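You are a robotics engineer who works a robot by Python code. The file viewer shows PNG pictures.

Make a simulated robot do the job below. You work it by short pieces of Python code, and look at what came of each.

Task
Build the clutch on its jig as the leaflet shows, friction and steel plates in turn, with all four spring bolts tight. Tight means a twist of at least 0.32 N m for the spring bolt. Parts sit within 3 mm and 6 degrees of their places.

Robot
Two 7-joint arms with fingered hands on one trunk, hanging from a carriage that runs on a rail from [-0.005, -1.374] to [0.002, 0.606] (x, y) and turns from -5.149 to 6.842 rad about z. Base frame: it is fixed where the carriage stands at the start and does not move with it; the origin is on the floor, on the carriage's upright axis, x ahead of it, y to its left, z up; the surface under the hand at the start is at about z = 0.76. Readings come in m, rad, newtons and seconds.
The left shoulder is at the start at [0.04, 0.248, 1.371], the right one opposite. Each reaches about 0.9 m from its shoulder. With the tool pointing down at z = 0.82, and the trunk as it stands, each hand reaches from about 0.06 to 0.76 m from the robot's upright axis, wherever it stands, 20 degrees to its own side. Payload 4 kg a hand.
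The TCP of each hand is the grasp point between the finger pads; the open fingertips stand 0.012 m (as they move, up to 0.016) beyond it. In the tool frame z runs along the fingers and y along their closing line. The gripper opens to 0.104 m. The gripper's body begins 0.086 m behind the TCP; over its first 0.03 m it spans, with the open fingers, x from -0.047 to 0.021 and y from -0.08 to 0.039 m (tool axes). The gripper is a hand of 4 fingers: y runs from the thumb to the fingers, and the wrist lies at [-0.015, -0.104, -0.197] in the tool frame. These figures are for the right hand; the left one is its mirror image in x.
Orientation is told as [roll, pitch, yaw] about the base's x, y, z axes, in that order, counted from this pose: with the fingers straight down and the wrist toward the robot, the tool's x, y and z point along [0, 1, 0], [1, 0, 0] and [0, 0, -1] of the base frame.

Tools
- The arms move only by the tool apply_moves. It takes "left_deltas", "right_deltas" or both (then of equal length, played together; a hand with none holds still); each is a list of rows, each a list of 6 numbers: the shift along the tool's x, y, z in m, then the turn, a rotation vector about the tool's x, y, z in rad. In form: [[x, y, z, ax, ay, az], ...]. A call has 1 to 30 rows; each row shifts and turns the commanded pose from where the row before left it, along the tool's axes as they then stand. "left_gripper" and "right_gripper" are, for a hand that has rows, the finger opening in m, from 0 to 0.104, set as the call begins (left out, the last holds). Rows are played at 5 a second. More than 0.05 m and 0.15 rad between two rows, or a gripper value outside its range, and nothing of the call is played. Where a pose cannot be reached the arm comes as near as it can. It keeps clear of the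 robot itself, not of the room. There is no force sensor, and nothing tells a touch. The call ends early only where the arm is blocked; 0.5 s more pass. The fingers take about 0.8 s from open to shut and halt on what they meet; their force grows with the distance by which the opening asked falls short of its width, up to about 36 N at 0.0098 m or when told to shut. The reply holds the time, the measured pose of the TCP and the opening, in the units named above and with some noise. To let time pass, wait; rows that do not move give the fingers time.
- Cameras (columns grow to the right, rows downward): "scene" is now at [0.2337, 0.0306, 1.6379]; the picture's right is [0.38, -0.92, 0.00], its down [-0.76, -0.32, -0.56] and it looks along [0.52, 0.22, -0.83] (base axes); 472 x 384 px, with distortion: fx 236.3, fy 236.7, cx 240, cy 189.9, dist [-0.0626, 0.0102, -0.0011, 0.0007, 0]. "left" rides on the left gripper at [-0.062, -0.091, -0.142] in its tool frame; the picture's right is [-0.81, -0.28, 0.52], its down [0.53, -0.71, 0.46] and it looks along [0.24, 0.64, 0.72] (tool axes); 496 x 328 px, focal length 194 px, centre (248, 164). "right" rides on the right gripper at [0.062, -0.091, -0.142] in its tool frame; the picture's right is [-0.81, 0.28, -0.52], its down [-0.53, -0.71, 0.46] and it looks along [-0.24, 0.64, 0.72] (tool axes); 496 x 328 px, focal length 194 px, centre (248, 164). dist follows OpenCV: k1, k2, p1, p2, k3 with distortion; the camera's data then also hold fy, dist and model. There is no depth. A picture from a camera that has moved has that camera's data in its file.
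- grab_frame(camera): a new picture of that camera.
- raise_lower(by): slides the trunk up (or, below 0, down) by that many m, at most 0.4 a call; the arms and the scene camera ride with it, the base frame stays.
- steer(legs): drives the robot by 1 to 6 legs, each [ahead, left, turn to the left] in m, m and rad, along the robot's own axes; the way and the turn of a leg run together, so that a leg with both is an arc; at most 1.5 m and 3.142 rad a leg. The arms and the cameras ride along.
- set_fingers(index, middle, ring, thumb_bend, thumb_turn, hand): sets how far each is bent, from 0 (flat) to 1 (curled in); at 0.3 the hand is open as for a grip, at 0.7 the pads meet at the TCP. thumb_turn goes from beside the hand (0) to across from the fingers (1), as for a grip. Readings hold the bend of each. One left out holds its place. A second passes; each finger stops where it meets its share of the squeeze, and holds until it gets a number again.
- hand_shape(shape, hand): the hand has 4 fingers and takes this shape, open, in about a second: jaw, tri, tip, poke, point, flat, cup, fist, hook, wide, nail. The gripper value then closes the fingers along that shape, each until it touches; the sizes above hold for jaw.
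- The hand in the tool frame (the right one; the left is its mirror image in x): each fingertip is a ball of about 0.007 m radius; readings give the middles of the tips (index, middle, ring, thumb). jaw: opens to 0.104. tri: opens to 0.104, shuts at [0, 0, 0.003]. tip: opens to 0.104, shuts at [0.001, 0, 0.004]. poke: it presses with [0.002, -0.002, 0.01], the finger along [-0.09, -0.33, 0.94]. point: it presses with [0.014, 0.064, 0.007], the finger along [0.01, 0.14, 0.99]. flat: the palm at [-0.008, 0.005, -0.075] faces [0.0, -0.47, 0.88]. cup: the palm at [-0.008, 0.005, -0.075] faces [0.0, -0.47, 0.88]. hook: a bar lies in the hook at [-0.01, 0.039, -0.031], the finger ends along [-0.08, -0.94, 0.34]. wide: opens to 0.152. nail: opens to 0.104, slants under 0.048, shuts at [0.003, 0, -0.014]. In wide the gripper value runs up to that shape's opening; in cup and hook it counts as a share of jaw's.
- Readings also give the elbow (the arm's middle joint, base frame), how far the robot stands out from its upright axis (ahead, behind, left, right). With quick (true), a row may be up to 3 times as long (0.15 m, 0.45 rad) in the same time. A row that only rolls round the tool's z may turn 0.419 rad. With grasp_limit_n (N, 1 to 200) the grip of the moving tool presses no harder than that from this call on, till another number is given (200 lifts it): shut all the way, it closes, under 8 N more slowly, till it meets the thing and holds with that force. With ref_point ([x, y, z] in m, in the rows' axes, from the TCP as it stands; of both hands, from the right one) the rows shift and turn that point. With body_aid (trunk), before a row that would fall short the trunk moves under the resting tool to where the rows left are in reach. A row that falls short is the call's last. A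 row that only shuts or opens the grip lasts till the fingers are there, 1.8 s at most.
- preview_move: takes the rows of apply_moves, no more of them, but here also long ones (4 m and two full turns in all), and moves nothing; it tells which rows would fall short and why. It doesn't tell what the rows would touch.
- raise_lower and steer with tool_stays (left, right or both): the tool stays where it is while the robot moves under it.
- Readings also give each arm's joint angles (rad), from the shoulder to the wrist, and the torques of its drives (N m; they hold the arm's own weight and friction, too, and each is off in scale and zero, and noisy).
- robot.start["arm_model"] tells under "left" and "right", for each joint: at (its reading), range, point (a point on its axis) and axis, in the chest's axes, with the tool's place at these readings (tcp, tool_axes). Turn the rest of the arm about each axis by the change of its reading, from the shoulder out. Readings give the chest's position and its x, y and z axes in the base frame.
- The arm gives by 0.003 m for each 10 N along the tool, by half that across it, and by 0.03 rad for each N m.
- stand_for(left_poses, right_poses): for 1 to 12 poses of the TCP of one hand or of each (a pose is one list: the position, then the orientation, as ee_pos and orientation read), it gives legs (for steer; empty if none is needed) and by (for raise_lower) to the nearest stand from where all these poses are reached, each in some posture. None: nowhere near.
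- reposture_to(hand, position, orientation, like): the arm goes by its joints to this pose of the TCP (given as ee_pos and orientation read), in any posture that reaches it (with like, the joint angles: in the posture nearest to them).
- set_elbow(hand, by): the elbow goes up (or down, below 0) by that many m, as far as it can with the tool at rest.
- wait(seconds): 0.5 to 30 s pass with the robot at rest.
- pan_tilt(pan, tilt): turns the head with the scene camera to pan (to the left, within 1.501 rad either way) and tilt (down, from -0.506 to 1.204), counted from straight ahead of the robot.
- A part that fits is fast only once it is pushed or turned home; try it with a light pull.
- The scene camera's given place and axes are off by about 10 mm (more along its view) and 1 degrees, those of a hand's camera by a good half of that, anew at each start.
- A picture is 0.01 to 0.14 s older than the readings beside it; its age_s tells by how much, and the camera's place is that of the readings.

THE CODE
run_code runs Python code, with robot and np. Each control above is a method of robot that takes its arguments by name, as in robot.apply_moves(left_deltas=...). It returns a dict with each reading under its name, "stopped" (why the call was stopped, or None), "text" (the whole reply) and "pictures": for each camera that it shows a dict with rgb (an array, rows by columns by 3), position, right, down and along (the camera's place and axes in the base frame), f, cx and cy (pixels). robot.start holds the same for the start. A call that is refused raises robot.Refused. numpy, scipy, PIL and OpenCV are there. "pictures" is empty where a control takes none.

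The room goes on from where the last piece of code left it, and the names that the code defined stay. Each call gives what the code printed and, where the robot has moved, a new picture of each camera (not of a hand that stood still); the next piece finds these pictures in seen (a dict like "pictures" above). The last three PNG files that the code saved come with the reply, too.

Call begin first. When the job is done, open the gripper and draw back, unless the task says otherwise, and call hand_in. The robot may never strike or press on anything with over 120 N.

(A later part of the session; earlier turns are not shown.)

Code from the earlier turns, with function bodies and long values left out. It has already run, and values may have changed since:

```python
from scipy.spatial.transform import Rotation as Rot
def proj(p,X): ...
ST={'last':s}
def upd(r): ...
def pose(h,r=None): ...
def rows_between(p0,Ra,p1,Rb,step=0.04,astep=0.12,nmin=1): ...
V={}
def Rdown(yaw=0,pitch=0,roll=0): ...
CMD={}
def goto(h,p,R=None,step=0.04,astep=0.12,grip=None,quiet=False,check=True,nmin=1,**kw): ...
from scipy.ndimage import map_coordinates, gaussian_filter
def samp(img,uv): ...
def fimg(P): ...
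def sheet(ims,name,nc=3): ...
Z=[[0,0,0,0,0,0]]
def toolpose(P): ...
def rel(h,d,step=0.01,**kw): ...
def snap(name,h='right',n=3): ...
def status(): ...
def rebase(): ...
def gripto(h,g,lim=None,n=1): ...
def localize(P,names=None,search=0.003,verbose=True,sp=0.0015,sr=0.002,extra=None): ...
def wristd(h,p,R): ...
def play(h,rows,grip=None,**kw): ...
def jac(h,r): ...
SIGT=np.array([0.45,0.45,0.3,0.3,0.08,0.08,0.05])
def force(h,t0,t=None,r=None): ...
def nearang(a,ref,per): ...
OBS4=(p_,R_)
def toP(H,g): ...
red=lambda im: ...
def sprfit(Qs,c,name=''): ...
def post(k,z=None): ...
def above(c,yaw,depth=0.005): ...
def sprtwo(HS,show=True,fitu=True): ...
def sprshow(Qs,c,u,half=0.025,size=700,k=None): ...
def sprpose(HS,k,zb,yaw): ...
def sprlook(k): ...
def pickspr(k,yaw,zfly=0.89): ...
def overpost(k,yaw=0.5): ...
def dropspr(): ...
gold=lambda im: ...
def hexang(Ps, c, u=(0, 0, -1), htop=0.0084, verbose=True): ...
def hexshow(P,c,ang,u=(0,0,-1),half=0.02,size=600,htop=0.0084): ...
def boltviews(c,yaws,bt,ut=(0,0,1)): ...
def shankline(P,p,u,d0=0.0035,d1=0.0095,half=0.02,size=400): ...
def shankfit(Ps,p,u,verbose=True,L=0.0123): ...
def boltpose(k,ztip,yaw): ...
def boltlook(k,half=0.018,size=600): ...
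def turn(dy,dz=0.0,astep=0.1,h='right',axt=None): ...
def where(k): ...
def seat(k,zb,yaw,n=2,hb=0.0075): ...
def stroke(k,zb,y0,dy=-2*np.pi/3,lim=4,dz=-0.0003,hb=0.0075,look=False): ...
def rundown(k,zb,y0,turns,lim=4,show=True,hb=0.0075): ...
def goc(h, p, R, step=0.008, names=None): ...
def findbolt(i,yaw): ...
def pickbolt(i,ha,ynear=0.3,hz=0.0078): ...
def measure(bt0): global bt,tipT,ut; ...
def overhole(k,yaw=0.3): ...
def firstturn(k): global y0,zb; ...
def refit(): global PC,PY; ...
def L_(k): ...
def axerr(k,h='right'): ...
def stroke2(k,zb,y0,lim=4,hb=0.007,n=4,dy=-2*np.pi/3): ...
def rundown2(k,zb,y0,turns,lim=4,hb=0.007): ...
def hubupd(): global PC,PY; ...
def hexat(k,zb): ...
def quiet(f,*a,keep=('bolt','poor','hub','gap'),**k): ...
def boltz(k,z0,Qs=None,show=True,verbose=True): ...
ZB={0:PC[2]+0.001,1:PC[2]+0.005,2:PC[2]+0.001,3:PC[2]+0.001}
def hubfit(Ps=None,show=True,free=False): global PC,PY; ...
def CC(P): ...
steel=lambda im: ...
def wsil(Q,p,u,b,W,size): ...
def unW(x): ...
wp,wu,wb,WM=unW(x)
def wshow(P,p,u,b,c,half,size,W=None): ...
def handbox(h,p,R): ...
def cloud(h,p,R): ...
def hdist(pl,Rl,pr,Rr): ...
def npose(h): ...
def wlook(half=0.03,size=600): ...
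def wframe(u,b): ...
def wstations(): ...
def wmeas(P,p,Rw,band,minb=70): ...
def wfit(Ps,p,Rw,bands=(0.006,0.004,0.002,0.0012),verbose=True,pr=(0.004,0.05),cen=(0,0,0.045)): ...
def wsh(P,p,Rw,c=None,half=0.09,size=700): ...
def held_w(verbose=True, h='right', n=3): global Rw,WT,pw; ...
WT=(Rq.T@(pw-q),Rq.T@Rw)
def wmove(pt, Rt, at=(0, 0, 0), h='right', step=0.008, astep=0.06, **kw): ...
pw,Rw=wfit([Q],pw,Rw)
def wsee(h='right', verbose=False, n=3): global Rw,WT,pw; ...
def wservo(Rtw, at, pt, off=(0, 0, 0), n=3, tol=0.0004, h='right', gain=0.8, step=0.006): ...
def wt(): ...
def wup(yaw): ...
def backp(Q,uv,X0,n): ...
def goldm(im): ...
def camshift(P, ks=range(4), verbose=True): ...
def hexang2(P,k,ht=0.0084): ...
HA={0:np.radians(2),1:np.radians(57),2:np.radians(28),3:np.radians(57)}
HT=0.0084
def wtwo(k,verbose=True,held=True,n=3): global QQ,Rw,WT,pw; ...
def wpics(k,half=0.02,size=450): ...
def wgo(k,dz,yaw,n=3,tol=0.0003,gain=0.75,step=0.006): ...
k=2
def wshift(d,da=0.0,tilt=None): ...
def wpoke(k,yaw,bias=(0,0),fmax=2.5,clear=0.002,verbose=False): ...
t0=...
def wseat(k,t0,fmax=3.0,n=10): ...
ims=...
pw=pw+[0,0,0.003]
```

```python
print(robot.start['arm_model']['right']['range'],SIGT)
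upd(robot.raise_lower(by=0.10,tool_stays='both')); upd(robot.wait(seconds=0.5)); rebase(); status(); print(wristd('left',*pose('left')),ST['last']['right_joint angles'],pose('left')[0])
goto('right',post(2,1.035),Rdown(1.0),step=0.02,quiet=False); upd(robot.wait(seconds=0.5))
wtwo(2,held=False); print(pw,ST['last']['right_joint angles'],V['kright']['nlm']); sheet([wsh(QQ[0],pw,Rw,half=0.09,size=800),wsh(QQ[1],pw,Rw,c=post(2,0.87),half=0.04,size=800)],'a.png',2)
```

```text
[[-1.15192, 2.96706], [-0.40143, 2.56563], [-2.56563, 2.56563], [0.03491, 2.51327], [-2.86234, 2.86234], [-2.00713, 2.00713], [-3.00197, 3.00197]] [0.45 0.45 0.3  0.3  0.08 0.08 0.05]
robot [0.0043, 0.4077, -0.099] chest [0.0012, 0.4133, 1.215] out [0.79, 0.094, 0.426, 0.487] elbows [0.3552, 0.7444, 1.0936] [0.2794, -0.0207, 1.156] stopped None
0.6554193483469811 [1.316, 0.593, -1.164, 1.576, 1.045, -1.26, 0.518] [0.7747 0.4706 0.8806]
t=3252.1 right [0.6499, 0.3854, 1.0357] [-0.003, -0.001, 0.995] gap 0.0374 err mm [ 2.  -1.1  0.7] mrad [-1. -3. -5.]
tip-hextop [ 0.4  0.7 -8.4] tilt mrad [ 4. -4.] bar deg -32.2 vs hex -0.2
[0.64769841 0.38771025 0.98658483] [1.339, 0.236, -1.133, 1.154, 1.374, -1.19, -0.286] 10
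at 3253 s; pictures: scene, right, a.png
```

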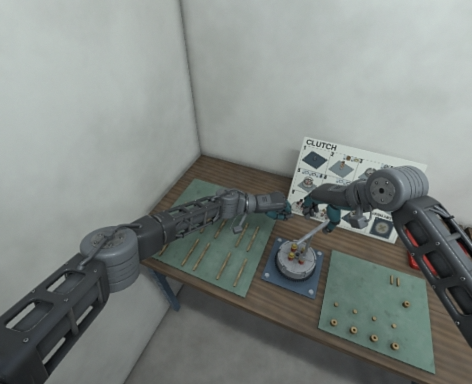

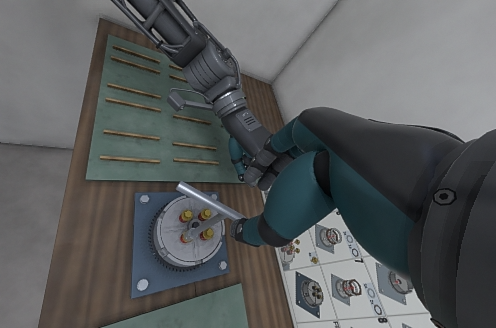

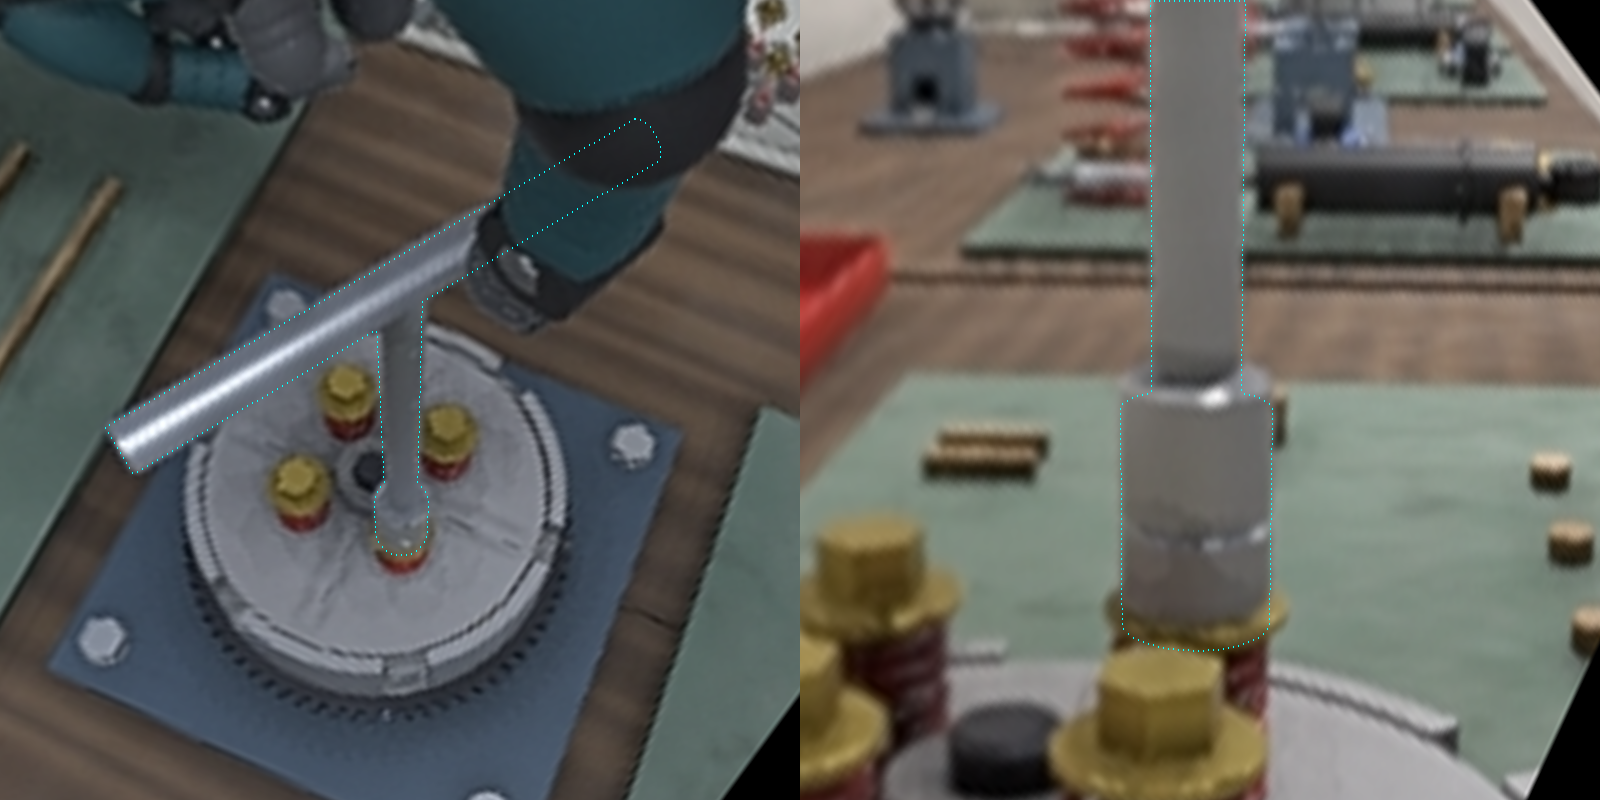

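```python
AXW=np.array([-0.008,0.0,0.002])
def tq(n=3):
    T=[ST['last']['right_joint torques']]
    for i in range(n-1): T.append(play('right',Z)['right_joint torques'])
    return np.array(T,float)
def sweep(dy,st=0.05):
    out=[]
    for i in range(int(round(abs(dy)/st))):
        turn(np.sign(dy)*st,axt=AXW); T=tq(2); out.append((ST['last']['right_orientation'][2],np.array(ST['last']['right_joint angles']),T.mean(0),T.std(0)))
    return out
goto('right',post(2,1.022)-Rdown(1.1)@AXW,Rdown(1.1),step=0.01,quiet=True)
BS=sweep(-1.2); BU=sweep(1.1,0.1)
for y_,q_,t_,s_ in BS[::2]+BU[::2]: print(round(y_,2),q_.round(2),t_.round(2))
print(np.mean([b[3] for b in BS],0).round(3)); print(jac('right',ST['last'])[3:].round(2))
```

```text
1.05 [ 1.32  0.23 -1.13  1.16  1.39 -1.19 -0.34] [19.95 -1.12  7.66  2.79  0.25  0.6   0.04]
0.94 [ 1.31  0.25 -1.15  1.21  1.32 -1.17 -0.19] [19.73 -0.42  7.86  2.84  0.16  0.62  0.06]
0.85 [ 1.32  0.26 -1.18  1.24  1.26 -1.14 -0.06] [19.76 -0.62  8.21  2.44  0.11  0.64  0.03]
0.75 [ 1.32  0.27 -1.2   1.28  1.19 -1.14  0.09] [20.14 -0.95  8.06  2.53 -0.06  0.57  0.09]
0.65 [ 1.33  0.27 -1.21  1.31  1.12 -1.16  0.23] [20.01 -0.18  8.24  2.38 -0.14  0.57  0.06]
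0.55 [ 1.33  0.27 -1.22  1.33  1.05 -1.18  0.36] [19.61 -0.74  8.34  2.46 -0.18  0.56  0.06]
0.45 [ 1.33  0.26 -1.23  1.35  0.98 -1.21  0.49] [20.02 -1.07  8.3   2.4  -0.29  0.51  0.06]
0.35 [ 1.36  0.25 -1.26  1.35  0.94 -1.23  0.62] [19.42 -0.75  8.41  2.2  -0.38  0.52  0.08]
0.25 [ 1.36  0.23 -1.27  1.35  0.89 -1.27  0.74] [19.82 -0.32  8.3   2.07 -0.45  0.42  0.07]
0.15 [ 1.36  0.22 -1.28  1.35  0.84 -1.32  0.84] [19.63 -0.74  8.24  2.36 -0.48  0.4   0.08]
0.05 [ 1.37  0.19 -1.29  1.34  0.79 -1.38  0.95] [19.76 -1.17  8.05  2.   -0.55  0.34  0.07]
-0.05 [ 1.37  0.16 -1.29  1.32  0.75 -1.44  1.04] [19.86 -1.29  7.98  1.94 -0.6   0.26  0.08]
0.0 [ 1.37  0.18 -1.28  1.33  0.77 -1.41  0.99] [19.15 -0.44  8.29  2.3  -0.52  0.34  0.09]
0.2 [ 1.36  0.22 -1.28  1.35  0.86 -1.3   0.79] [19.24 -0.46  8.53  2.24 -0.48  0.43  0.11]
0.4 [ 1.35  0.25 -1.25  1.35  0.96 -1.22  0.56] [19.34 -1.06  8.4   2.02 -0.39  0.5   0.14]
0.6 [ 1.34  0.27 -1.23  1.32  1.1  -1.16  0.3 ] [19.7  -0.99  8.64  2.29 -0.14  0.52  0.11]
0.8 [ 1.33  0.27 -1.2   1.26  1.24 -1.14  0.02] [19.66 -0.68  8.2   2.64 -0.    0.57  0.08]
1.0 [ 1.32  0.24 -1.15  1.18  1.37 -1.17 -0.27] [20.34 -0.89  7.98  2.66  0.2   0.55  0.08]
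[0.108 0.129 0.1   0.111 0.04  0.037 0.024]
[[-0.1  -0.25  0.91  0.09  0.72  0.7   0.32]
 [-1.    0.02 -0.33 -0.4   0.66 -0.7   0.5 ]
 [ 0.   -0.97 -0.24  0.91  0.22 -0.16 -0.8 ]]
at 3287 s; pictures: scene, right
```

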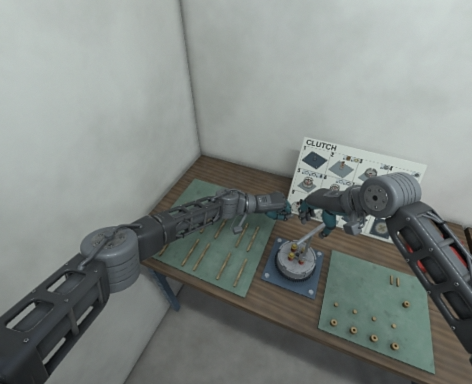

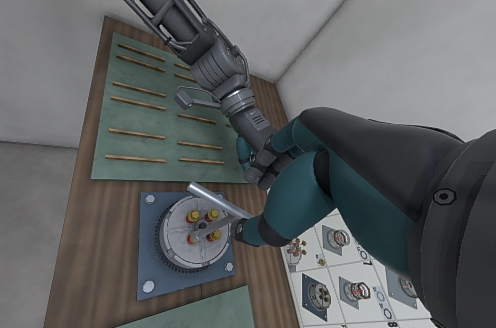

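```python
def tipz(P,p,Rw,rng=0.005):
    # where the socket's near bottom edge shows in this view: shift along the shaft
    I=fimg(P); tp=p+Rw[:,2]*WM['L']; v=np.array(P['position'])-tp; v-=Rw[:,2]*(v@Rw[:,2]); v/=np.linalg.norm(v); w=np.cross(Rw[:,2],v)
    ds=np.arange(-rng-0.002,rng+0.002,0.0001); A=np.radians([-20,-10,0,10,20]); X=tp+WM['rk']*(np.outer(np.cos(A),v)+np.outer(np.sin(A),w))
    f=samp(I,proj(P,(X[None]+ds[:,None,None]*Rw[:,2]).reshape(-1,3))).reshape(len(ds),5,3).mean(1); m=f.mean(1)+10
    ns=np.maximum(np.clip(((f[:,1]-f[:,2])/m-0.04)/0.35,0,1),np.clip(((f[:,1]-f[:,0])/m-0.0)/0.12,0,1)); g=ns[20:]-ns[:-20]; g=gaussian_filter(g,2)
    i=np.argmax(g>0.7*g.max()); 
    while i+1<len(g) and g[i+1]>g[i]: i+=1
    return ds[i+10],g[i]
def wtwo(k,verbose=True,held=True,n=3):
    global pw,Rw,WT,QQ
    Qs={h:localize(snap('k'+h,h,n),verbose=False) for h in ('right','left')}; q,Rq=toolpose(V['kright'])
    QQ=[camshift(Qs['right'],verbose=False),camshift(Qs['left'],verbose=False)]; q=q+QQ[0]['position']-Qs['right']['position']
    if held: pw,Rw=q+Rq@WT[0],Rq@WT[1]
    pw,Rw=wfit(QQ,pw,Rw,bands=(0.005,0.003,0.002),verbose=False); dz,gq=tipz(QQ[1],pw,Rw)
    if gq>0.3: pw=pw+Rw[:,2]*dz
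    p1=pw.copy(); pw,Rw=wfit(QQ,pw,Rw,bands=(0.002,0.001),verbose=False)
    if gq>0.3: pw[2]=p1[2]
    WT=(Rq.T@(pw-q),Rq.T@Rw)
    e=pw+Rw[:,2]*WM['L']-post(k,ZB[k]+HT); ba=np.arctan2(Rw[1,0],Rw[0,0])
    if verbose: print('tip-hextop',(e*1000).round(1),'tilt mrad',(Rw[:2,2]*1000).round(),'bar deg',np.degrees(ba).round(1),'vs hex',np.degrees((ba-HA[k]+np.pi/6)%(np.pi/3)-np.pi/6).round(1),'zfix',round(dz*1000,1),round(gq,2))
    return e,ba
def wtop(k,off,n=2):
    for i in range(n+1):
        e,ba=wtwo(k,held=False); q,Rq=toolpose(V['kright']); q=pw-Rq@WT[0]; Rd=Rdown(nearang(ba+np.pi/2,ST['last']['right_orientation'][2],np.pi)); d=pw-Rd@AXW+[0,0,off]-q; a=Rot.from_matrix(Rd@Rq.T).as_rotvec(); print('  d',(d*1000).round(1),(a*1000).round())
        if i==n or (np.abs(d).max()<0.0005 and np.abs(a).max()<0.012): break
        g=1 if np.linalg.norm(d)>0.003 else 0.75
        goto('right',CMD['right'][0]+d*g,Rot.from_rotvec(a*g).as_matrix()@CMD['right'][1],step=0.005,quiet=True,check=False)
play('right',Z,grip=0.03); wtop(2,0.014,n=1); wtop(2,0.0,n=3); print(ST['last']['right_fingertips'],(WT[0]*1000).round(1))
sheet([wsh(QQ[0],pw,Rw,c=pw,half=0.06,size=800),wsh(QQ[1],pw,Rw,c=post(2,0.87),half=0.04,size=800)],'a.png',2)
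```

```text
tip-hextop [ 0.3  0.7 -5.6] tilt mrad [1. 4.] bar deg -31.9 vs hex 0.1 zfix -2.8 0.83
  d [  0.5  -0.9 -18. ] [ 3.  3. 14.]
tip-hextop [ 0.4  0.8 -5.6] tilt mrad [2. 2.] bar deg -31.9 vs hex 0.1 zfix -2.7 0.83
  d [-0.4  0.3 -0.2] [3. 2. 4.]
tip-hextop [ 0.4  0.8 -5.5] tilt mrad [2. 3.] bar deg -31.8 vs hex 0.2 zfix -2.7 0.84
  d [ -0.4   0.2 -14. ] [3. 2. 6.]
tip-hextop [ 0.1  0.4 -5.5] tilt mrad [2. 1.] bar deg -31.8 vs hex 0.2 zfix -2.7 0.84
  d [-0.7 -0.4  0.8] [-5. -2. -4.]
tip-hextop [ 0.2  0.6 -5.6] tilt mrad [2. 1.] bar deg -31.9 vs hex 0.1 zfix -2.8 0.84
  d [ 0.3  0.3 -0.5] [ 3.  2. -5.]
tip-hextop [ 0.4  0.6 -5.6] tilt mrad [5. 0.] bar deg -31.6 vs hex 0.4 zfix -2.7 0.83
  d [ 0.7  0.4 -0.7] [3. 3. 3.]
[[0.0062, 0.0218, 0.0032], [-0.0111, 0.0224, 0.0046], [-0.0266, 0.023, 0.0007], [0.0, -0.0226, 0.003]] [-8.4  0.8  2.7]
at 3291 s; pictures: scene, right, a.png
```

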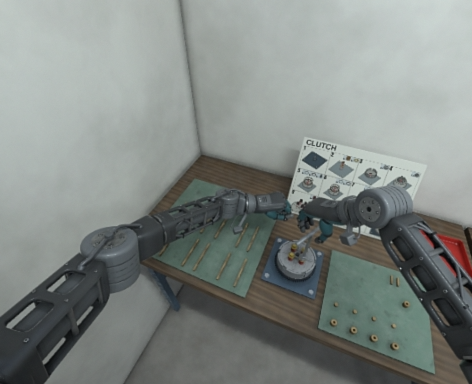

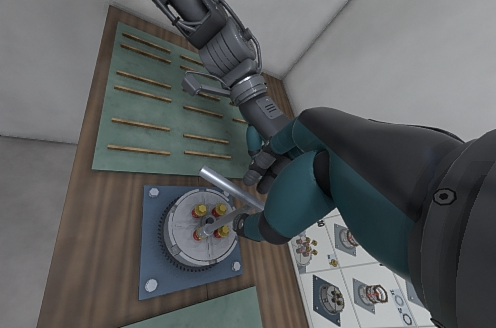

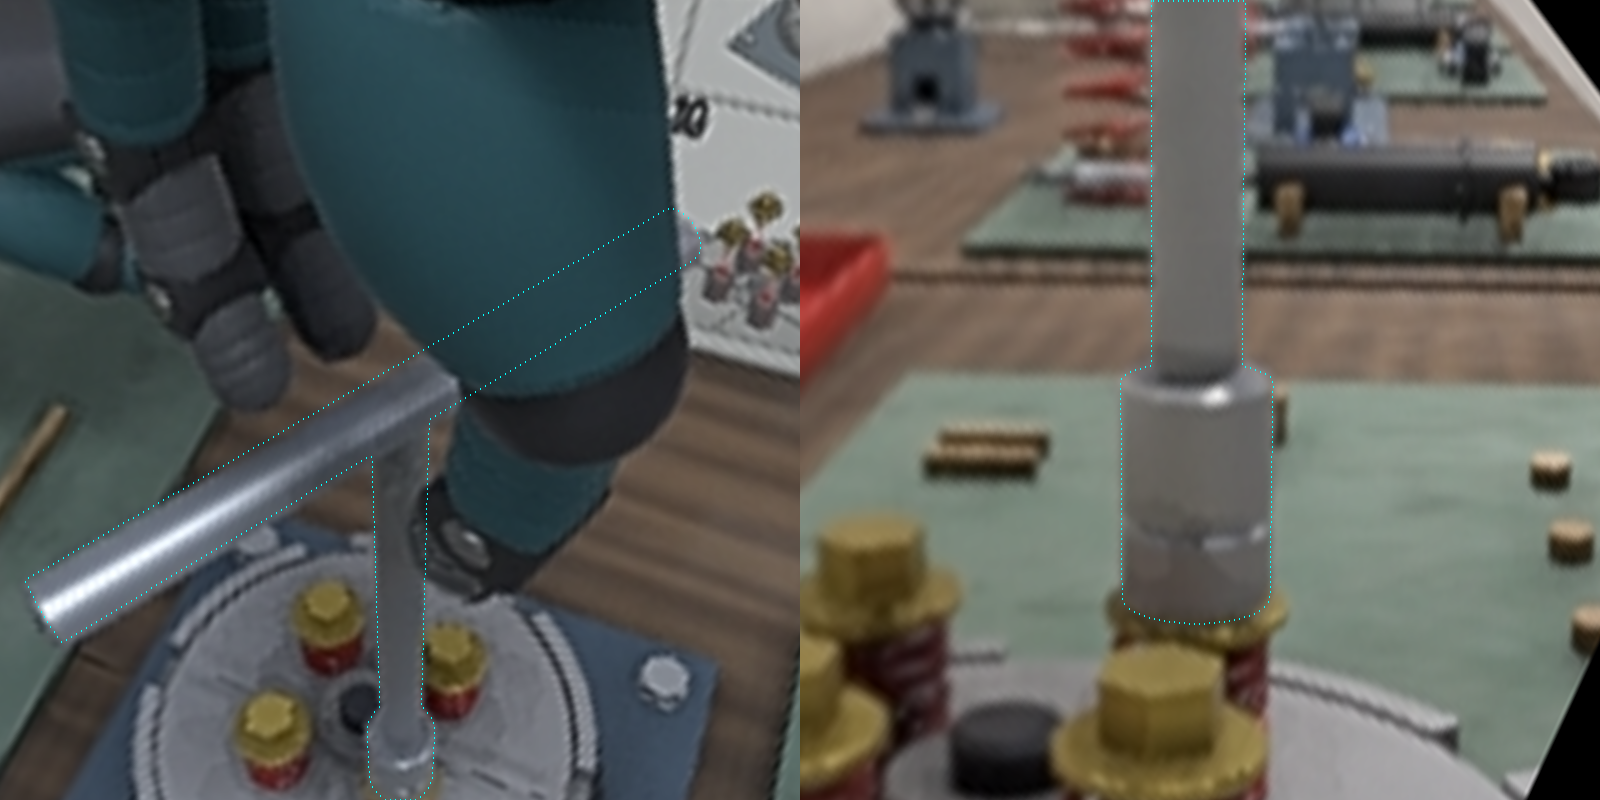

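```python
rel('right',[0,0,-0.0008],quiet=True); T0=tq(4).mean(0); print(T0.round(2))
gripto('right',0.0,12,n=6)
for i in range(3):
    wtwo(2,held=False); r=ST['last']; print((WT[0]*1000).round(1),WT[1][:,0].round(3),r['right_fingertips'],(np.array(r['right_joint torques'])-T0).round(2)); upd(robot.wait(seconds=2))
sheet([wsh(QQ[0],pw,Rw,c=pw,half=0.06,size=700),wsh(QQ[1],pw,Rw,c=post(2,0.87),half=0.04,size=700)],'a.png',2)
```

```text
[20.06 -1.06  7.72  3.01  0.2   0.57  0.07]
t=3294.9 grip right 0.0 -> gap 0.0044 tips [[0.0059, 0.0056, 0.0039], [-0.011, 0.0077, 0.0045], [-0.0279, 0.0072, 0.0007], [-0.0007, -0.0124, 0.0034]]
tip-hextop [ 0.3  0.9 -5.8] tilt mrad [20. 34.] bar deg -32.9 vs hex -0.9 zfix -1.2 0.85
[-8.4 -4.9  1.8] [-1.    -0.014  0.003] [[0.0059, 0.0056, 0.0039], [-0.011, 0.0077, 0.0045], [-0.0279, 0.0072, 0.0007], [-0.0007, -0.0124, 0.0034]] [ 0.23  0.45  0.19  0.   -0.   -0.07 -0.01]
tip-hextop [ 0.2  1.1 -5.6] tilt mrad [18. 31.] bar deg -33.1 vs hex -1.1 zfix -1.3 0.83
[-8.4 -4.5  1.8] [-1.    -0.017  0.004] [[0.0074, 0.0064, 0.0043], [-0.011, 0.0077, 0.0045], [-0.0279, 0.0072, 0.0007], [-0.0007, -0.0124, 0.0034]] [ 0.09  0.4   0.05  0.02 -0.04 -0.02 -0.  ]
tip-hextop [ 0.2  1.1 -5.5] tilt mrad [22. 34.] bar deg -32.5 vs hex -0.5 zfix -3.0 0.86
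[-8.2 -4.7  1.5] [-1.    -0.007  0.002] [[0.0074, 0.0064, 0.0043], [-0.0103, 0.007, 0.0026], [-0.0279, 0.0072, 0.0007], [-0.0007, -0.0124, 0.0034]] [ 0.3   0.32  0.12  0.15  0.01 -0.02 -0.02]
at 3301 s; pictures: scene, right, a.png
```

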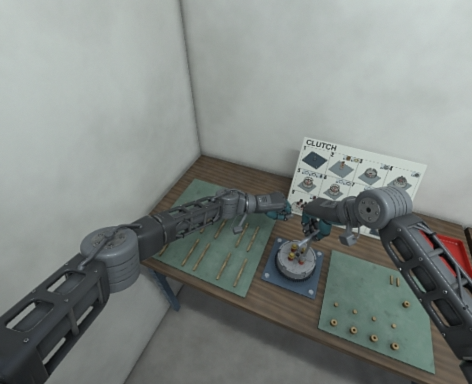

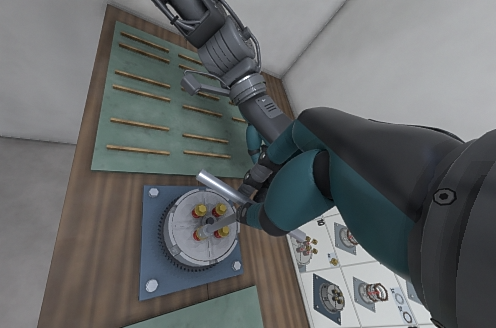

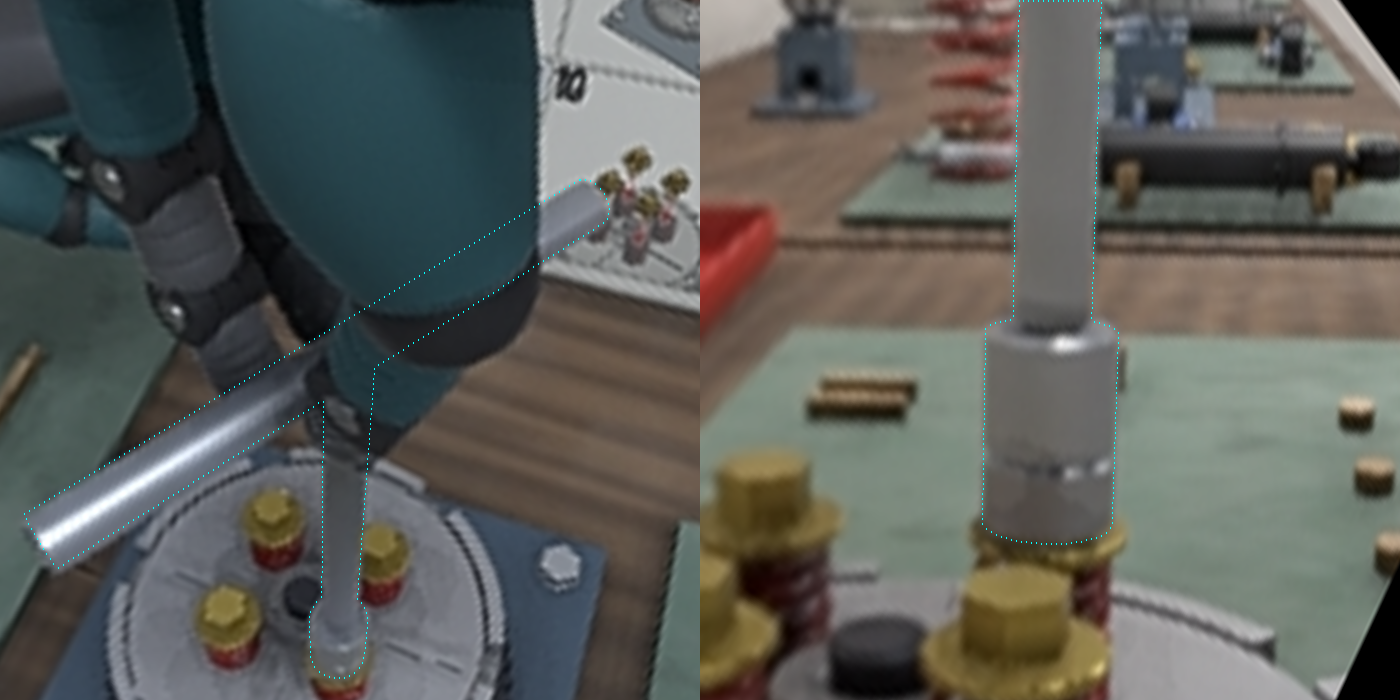

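```python
def wcentre(k,n=3,tol=0.008,verbose=True):
    for i in range(n+1):
        e,ba=wtwo(k,verbose=verbose)
        if i==n or np.abs(Rw[:2,2]).max()<tol: break
        rel('right',[*(Rw[:2,2]*0.14*0.8),0],step=0.002,quiet=True)
    return e,ba
wcentre(2,2); gripto('right',0.0,30,n=6); upd(robot.wait(seconds=2)); wcentre(2,3)
r=ST['last']; print((WT[0]*1000).round(1),WT[1][:,0].round(3),r['right_fingertips'],(tq(3).mean(0)-T0).round(2))
sheet([wsh(QQ[0],pw,Rw,c=pw,half=0.06,size=700),wsh(QQ[1],pw,Rw,c=post(2,0.87),half=0.04,size=700)],'a.png',2)
```

```text
tip-hextop [ 0.2  1.1 -5.4] tilt mrad [23. 39.] bar deg -32.1 vs hex -0.1 zfix -2.9 0.85
tip-hextop [ 0.2  0.8 -5.5] tilt mrad [6. 2.] bar deg -32.4 vs hex -0.4 zfix -1.3 0.82
t=3303.1 grip right 0.0 -> gap 0.0011 tips [[0.0049, 0.0046, 0.004], [-0.0118, 0.0062, 0.003], [-0.027, 0.0051, -0.0003], [0.0006, -0.0133, 0.0023]]
tip-hextop [ 0.1  1.3 -5.4] tilt mrad [15. 15.] bar deg -31.9 vs hex 0.1 zfix -2.8 0.81
tip-hextop [ 0.1  1.3 -5.5] tilt mrad [-0. 13.] bar deg -31.7 vs hex 0.3 zfix -2.7 0.79
tip-hextop [ 0.1  0.6 -5.2] tilt mrad [ -9. -24.] bar deg -33.3 vs hex -1.3 zfix -1.5 0.85
tip-hextop [-0.   0.9 -5.4] tilt mrad [-4. -5.] bar deg -33.5 vs hex -1.5 zfix -1.2 0.82
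[-8.3 -5.   1.3] [-1.    -0.025  0.005] [[0.0061, 0.0049, 0.0043], [-0.0101, 0.0051, 0.0041], [-0.027, 0.0051, -0.0003], [0.0006, -0.0133, 0.0023]] [-0.03  0.11 -0.1   0.09  0.05 -0.12  0.03]
at 3308 s; pictures: scene, right, a.png
```

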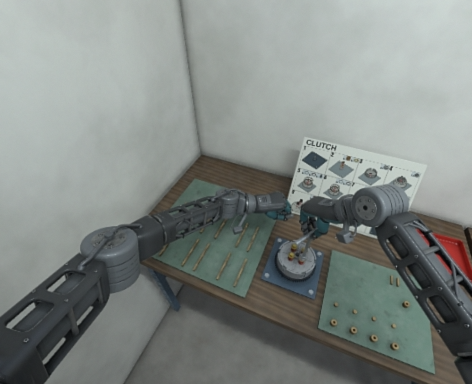

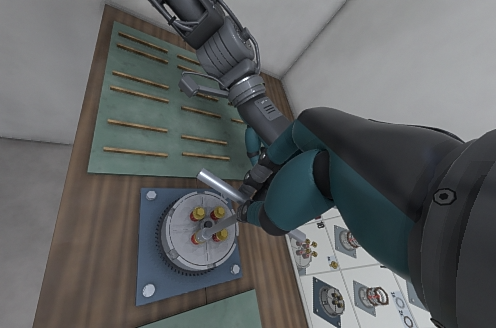

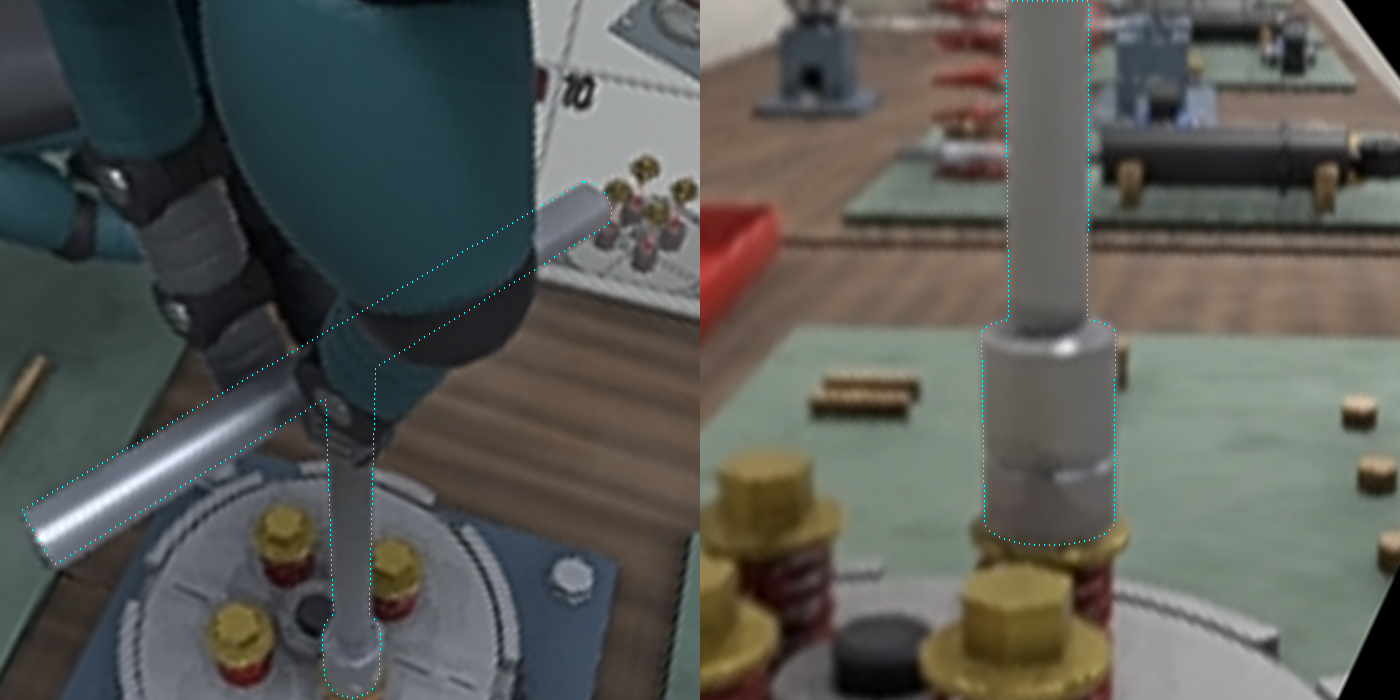

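```python
def mkbase(BS):
    y=np.array([b[0] for b in BS]); T=np.array([b[2] for b in BS]); return np.polyfit(y,T,3)
BP_=mkbase(BS)
def base(yaw,B=None): B=BP_ if B is None else B; return np.array([np.polyval(B[:,j],yaw) for j in range(7)])
def wrench_est(dT,r=None):
    r=r or ST['last']; J=jac('right',r); d=Rw[:,2]*0.14; Jt=J[:3]+np.cross(J[3:].T,d).T
    A=np.vstack([Jt,J[5:6]]).T; w=np.linalg.lstsq(A/SIGT[:,None],dT/SIGT,rcond=None)[0]   # what the hand puts on the bolt
    return w[:3],-w[3]
TL=[]
def twist(k,dy,n,Mmax=0.55,T_off=0,centre=True):
    for i in range(n):
        turn(dy,axt=WT[0],astep=0.05)
        if centre and np.abs(Rw[:2,2]).max()>0.008: rel('right',[*np.clip(Rw[:2,2]*0.14*0.5,-0.002,0.002),0],quiet=True)
        T=tq(3).mean(0); yaw=ST['last']['right_orientation'][2]; dT=T-base(yaw)-T_off; F,M=wrench_est(dT); e,ba=wtwo(k,verbose=False); lag=np.degrees(np.arctan2(-WT[1][1,0],-WT[1][0,0]) if WT[1][0,0]<0 else np.arctan2(WT[1][1,0],WT[1][0,0]))
        tp=ST['last']['right_fingertips']; TL.append((k,yaw,ba,M,dT[6]))
        print(f"yaw {yaw:.3f} bar {np.degrees(ba):.1f} lag {lag:.1f} M {M:.2f} t7 {dT[6]:.2f} t56 {dT[4:6].round(2)} F {F.round(1)} e {(e*1000).round(1)} tilt {(Rw[:2,2]*1000).round()} wt {(WT[0]*1000).round(1)} tips y {[round(t[1]*1000) for t in tp]}")
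        if M>Mmax or e[2]>-0.0035 or abs(lag)>22 or np.abs(Rw[:2,2]).max()>0.06: print('stop'); break
    return M
M=twist(2,-0.05,8)
sheet([wsh(QQ[0],pw,Rw,c=pw,half=0.06,size=700),wsh(QQ[1],pw,Rw,c=post(2,0.87),half=0.04,size=700)],'a.png',2)
```

```text
yaw 0.969 bar -35.4 lag 0.9 M 0.04 t7 0.07 t56 [ 0.06 -0.1 ] F [-0.4 -0.1  0.1] e [-0.3  1.  -5.4] tilt [-4. -1.] wt [-8.5 -5.   1.2] tips y [5, 5, 5, -13]
yaw 0.917 bar -37.1 lag -0.4 M 0.05 t7 0.06 t56 [ 0.06 -0.07] F [-0.3  0.   0. ] e [-0.4  1.4 -5.4] tilt [-4.  7.] wt [-8.7 -5.2  0.8] tips y [5, 6, 5, -13]
yaw 0.864 bar -39.5 lag -1.0 M 0.14 t7 0.10 t56 [-0.04 -0.05] F [-0.1 -0.2  0.1] e [-1.   1.8 -5.6] tilt [-5.  9.] wt [-8.7 -5.1  1. ] tips y [5, 6, 5, -13]
yaw 0.816 bar -41.1 lag -2.2 M 0.18 t7 0.15 t56 [-0.01 -0.05] F [-0.1 -0.1 -0. ] e [-1.1  1.9 -5.5] tilt [-7.  8.] wt [-8.8 -5.2  0.8] tips y [4, 6, 5, -13]
yaw 0.769 bar -42.8 lag -3.3 M 0.19 t7 0.18 t56 [0.02 0.04] F [ 0.   0.3 -0.2] e [-1.2  1.8 -5.4] tilt [-4.  2.] wt [-9.  -5.3  0.5] tips y [4, 6, 7, -14]
yaw 0.720 bar -44.7 lag -4.2 M 0.18 t7 0.15 t56 [ 0.05 -0.19] F [-0.1  0.1 -1.9] e [-1.1  2.  -5.4] tilt [-4. 12.] wt [-9.7 -5.8  0.3] tips y [3, 6, 7, -14]
yaw 0.672 bar -46.2 lag -5.3 M 0.27 t7 0.25 t56 [0.02 0.04] F [ 0.1  0.5 -0.7] e [-0.8  1.2 -5.8] tilt [11. -0.] wt [-8.1 -6.3  0.8] tips y [3, 6, 7, -14]
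yaw 0.625 bar -47.7 lag -6.6 M 0.27 t7 0.26 t56 [0.01 0.21] F [ 0.5  0.8 -0.5] e [-1.2  1.6 -5.7] tilt [-9.  5.] wt [-9.5 -5.3  0.7] tips y [3, 6, 7, -14]
at 3319 s; pictures: scene, right, a.png
```

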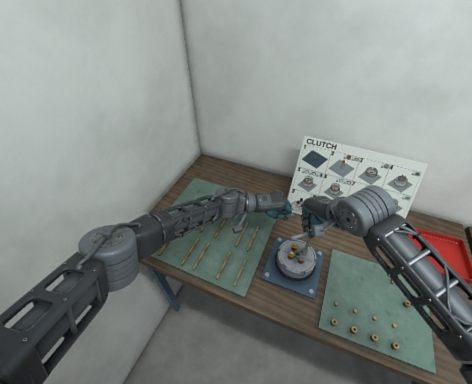

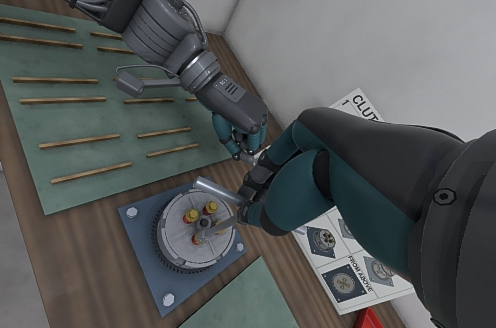

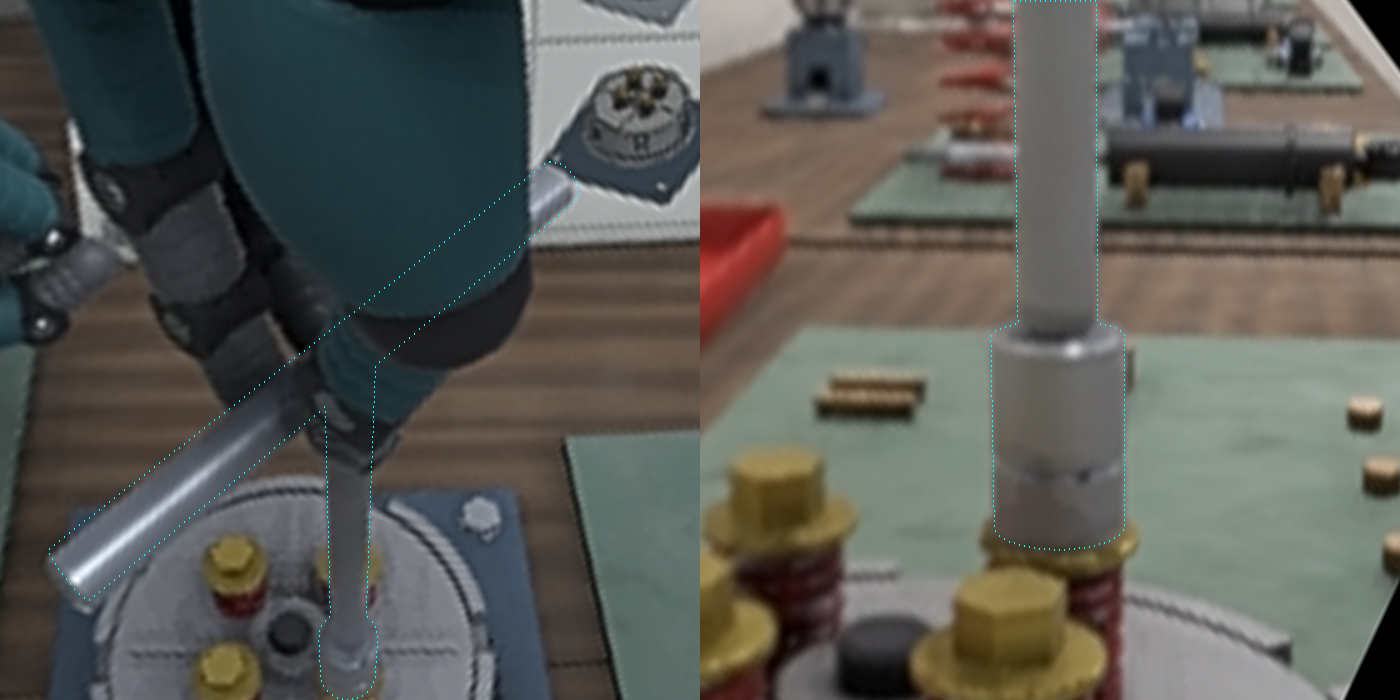

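```python
M=twist(2,-0.05,10,Mmax=0.56)
sheet([wsh(QQ[0],pw,Rw,c=pw,half=0.06,size=700),wsh(QQ[1],pw,Rw,c=post(2,0.87),half=0.04,size=700)],'a.png',2)
```

```text
yaw 0.573 bar -54.9 lag -2.3 M 0.31 t7 0.36 t56 [0.16 0.16] F [-0.   1.  -0.3] e [-0.8  2.1 -5.3] tilt [10.  4.] wt [-8.2 -6.5  0.3] tips y [3, 6, 8, -14]
yaw 0.526 bar -55.6 lag -4.3 M 0.35 t7 0.35 t56 [-0.15  0.61] F [1.1 1.  1.9] e [-1.1  1.4 -5.4] tilt [-14.   1.] wt [-9.7 -4.7  0.7] tips y [3, 6, 9, -14]
yaw 0.478 bar -54.3 lag -8.4 M 0.41 t7 0.39 t56 [-0.19  0.39] F [0.7 0.6 2. ] e [-0.9  0.9 -5.6] tilt [  3. -10.] wt [-8.  -5.2  1.1] tips y [3, 8, 9, -14]
yaw 0.430 bar -54.7 lag -10.8 M 0.44 t7 0.38 t56 [-0.3   0.42] F [1.1 0.5 2.2] e [-1.   1.9 -6. ] tilt [-12.  14.] wt [-10.4  -4.5   1.3] tips y [4, 8, 10, -14]
yaw 0.376 bar -55.2 lag -13.2 M 0.43 t7 0.47 t56 [-0.11  0.39] F [0.4 0.9 2.3] e [-1.3  2.4 -5.3] tilt [-9. 13.] wt [-10.6  -4.6   0.7] tips y [4, 8, 10, -14]
yaw 0.329 bar -56.2 lag -14.9 M 0.47 t7 0.54 t56 [-0.08  0.46] F [0.5 1.3 2.3] e [-1.1  1.7 -5.4] tilt [-8. -2.] wt [-9.4 -3.9  0.7] tips y [3, 6, 11, -14]
yaw 0.280 bar -57.6 lag -16.4 M 0.48 t7 0.57 t56 [-0.17  0.62] F [0.5 1.4 4.2] e [-1.3  2.3 -5. ] tilt [-10.   8.] wt [-10.5  -3.8   0.5] tips y [3, 8, 12, -14]
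yaw 0.230 bar -59.6 lag -17.2 M 0.49 t7 0.60 t56 [-0.03  0.5 ] F [0.4 1.5 2.6] e [-1.3  1.9 -5.2] tilt [-8.  4.] wt [-10.7  -3.6   0.6] tips y [3, 8, 12, -14]
yaw 0.180 bar -62.4 lag -17.3 M 0.52 t7 0.61 t56 [-0.01  0.35] F [-0.   1.4  2.8] e [-1.4  2.3 -5.1] tilt [-7.  6.] wt [-11.2  -3.6   0.4] tips y [1, 8, 12, -14]
yaw 0.139 bar -64.7 lag -17.4 M 0.53 t7 0.58 t56 [-0.23  0.34] F [-0.1  0.9  4.8] e [-1.4  2.2 -5.3] tilt [-4.  8.] wt [-11.2  -3.5   0.7] tips y [1, 8, 12, -14]
at 3337 s; pictures: scene, right, a.png
```

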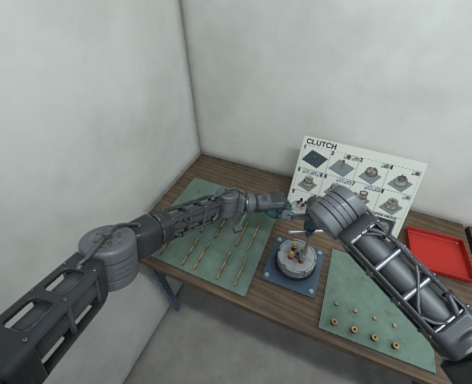

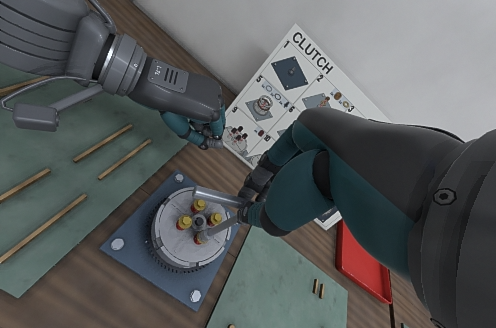

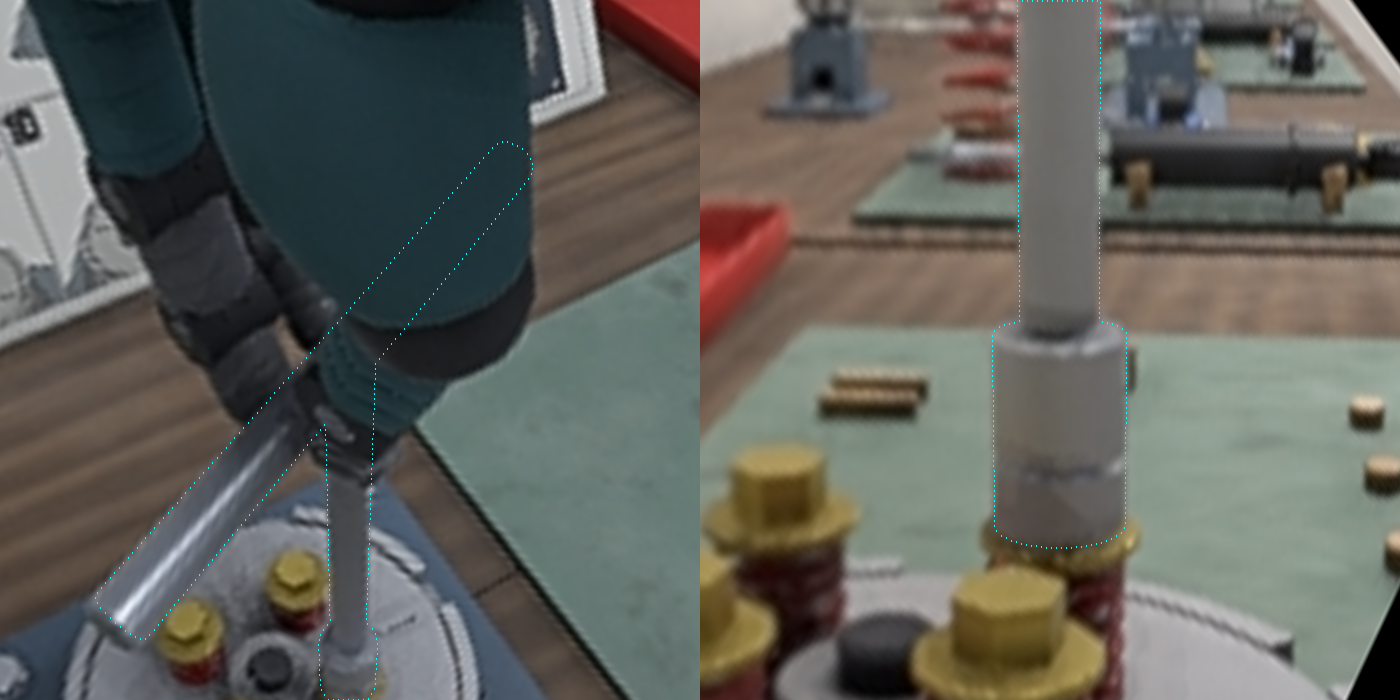

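```python
def unload(k,n=12,dy=0.05):
    for i in range(n):
        M=twist(k,dy,1,Mmax=9)
        if M<0.06: break
unload(2)
ims=[]; hubfit(QQ[:1]); ims+=[wsh(QQ[0],pw,Rw,c=pw,half=0.06,size=450),wsh(QQ[1],pw,Rw,c=post(2,0.87),half=0.04,size=450)]; sheet(ims,'a.png',3)
```

```text
yaw 0.180 bar -65.8 lag -14.0 M 0.45 t7 0.47 t56 [-0.18  0.23] F [-0.   0.6  3.5] e [-1.3  2.4 -5.4] tilt [-6. 13.] wt [-11.4  -3.7   0.5] tips y [3, 8, 13, -14]
yaw 0.226 bar -63.7 lag -13.4 M 0.25 t7 0.45 t56 [0.13 0.55] F [-0.4  1.7  3.6] e [-1.1  2.  -5.2] tilt [ 2. -6.] wt [-8.9 -3.2  0.5] tips y [4, 7, 13, -13]
yaw 0.268 bar -62.9 lag -11.8 M 0.19 t7 0.41 t56 [0.13 0.74] F [-0.5  1.7  5.2] e [-1.   1.2 -5.6] tilt [  0. -18.] wt [-8.4 -2.9  0.7] tips y [4, 7, 11, -13]
yaw 0.321 bar -59.5 lag -12.2 M 0.14 t7 0.31 t56 [0.15 0.54] F [-0.7  1.2  4.5] e [-1.   0.8 -5.7] tilt [  6. -20.] wt [-7.8 -3.1  1. ] tips y [5, 7, 11, -13]
yaw 0.365 bar -58.2 lag -11.0 M 0.10 t7 0.22 t56 [-0.05  0.6 ] F [-0.7  0.5  6.9] e [-0.9 -1.4 -5.9] tilt [ 10. -58.] wt [-3.2 -2.   1.2] tips y [6, 7, 9, -13]
yaw 0.418 bar -61.7 lag -4.3 M 0.16 t7 0.15 t56 [-0.17  0.35] F [-0.4 -0.1  5.6] e [-0.8  2.2 -5.7] tilt [24. 19.] wt [-7.5 -7.3  0.7] tips y [5, 6, 7, -13]
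yaw 0.461 bar -64.2 lag 0.8 M 0.08 t7 0.15 t56 [-0.2   0.69] F [-0.2  0.1  7.3] e [-0.9  0.  -5.6] tilt [ -3. -20.] wt [-7.1 -3.9  0.9] tips y [5, 6, 7, -13]
yaw 0.514 bar -61.5 lag 0.9 M 0.04 t7 0.06 t56 [-0.06  0.36] F [-0.1  0.   4. ] e [-1.1  0.4 -5.4] tilt [-12.   7.] wt [-10.   -4.   -0.4] tips y [6, 4, 5, -12]
hub turned deg -2.3 PY -2.4 [0.6649 0.4034 0.8456]
at 3353 s; pictures: scene, right, a.png
```

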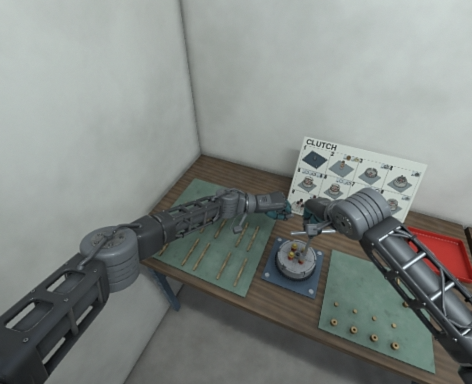

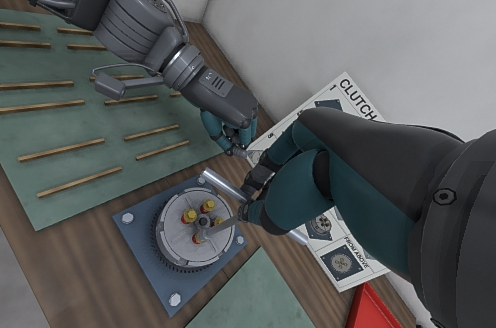

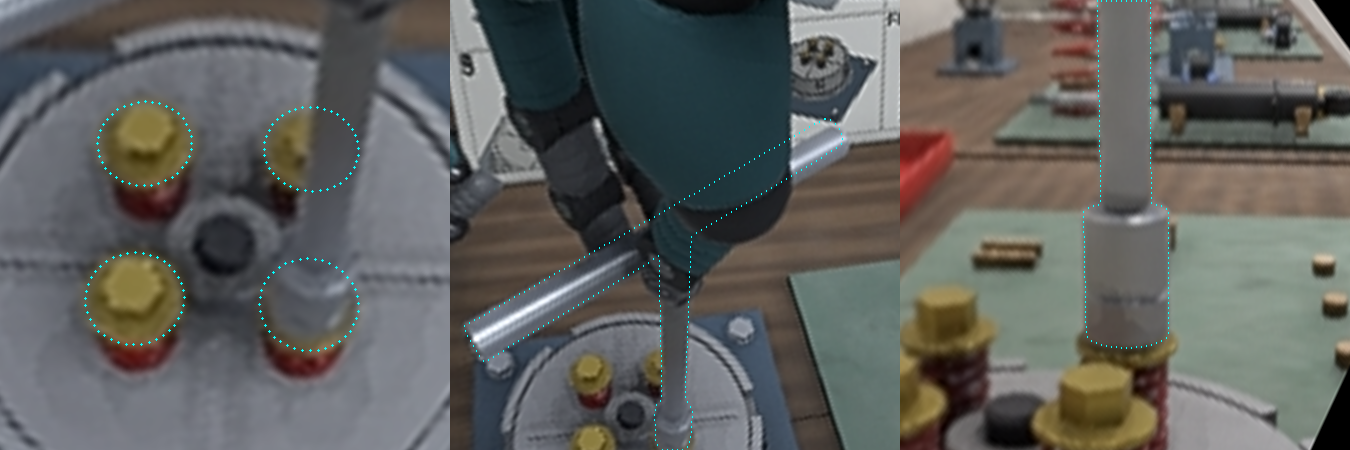

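```python
TIGHT={2:0.53}
t0=np.array(ST['last']['right_joint torques'])
for i in range(4):
    rel('right',[0,0,0.003],step=0.0015,quiet=True); print(force('right',t0).round(1),end=' '); e,ba=wtwo(2)
rel('right',[0,0,0.012],step=0.004,quiet=True); wtwo(2); print((WT[0]*1000).round(1),WT[1].round(3))
ims=[]
for P_ in QQ[::-1]:
    h_=[hexang2(P_,k) for k in range(4)]; print(np.degrees(h_).round())
    ims+=[hexshow(P_,post(k,ZB[k]),h_[k],size=450,half=0.013) for k in range(4)]
sheet(ims,'a.png',4)
```

```text
[ 0.1 -0.7  1.1] tip-hextop [ 0.4  0.6 -0.9] tilt mrad [-11.  26.] bar deg -62.5 vs hex 29.5 zfix -0.3 0.91
[-0.5 -0.5  5.6] tip-hextop [5.6 9.9 1.3] tilt mrad [-1. 88.] bar deg -65.9 vs hex 26.1 zfix 0.3 0.51
[-0.7 -0.6  5.3] tip-hextop [-1.  20.5  9.7] tilt mrad [-40. 187.] bar deg -63.4 vs hex 28.6 zfix -2.5 0.71
[-0.1  0.4  4.4] tip-hextop [-3.8 21.6  7.6] tilt mrad [-85. 194.] bar deg -70.5 vs hex 21.5 zfix 0.2 0.26
tip-hextop [-1.4 16.8 19.8] tilt mrad [-110.  132.] bar deg -70.1 vs hex 21.9 zfix 2.9 0.32
[-14.7   4.9   2.9] [[-0.975  0.154  0.163]
 [-0.161 -0.986 -0.031]
 [ 0.156 -0.056  0.986]]
[56.  0.  2. 54.]
[ 2. 52.  2. 52.]
at 3358 s; pictures: scene, right, a.png
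```

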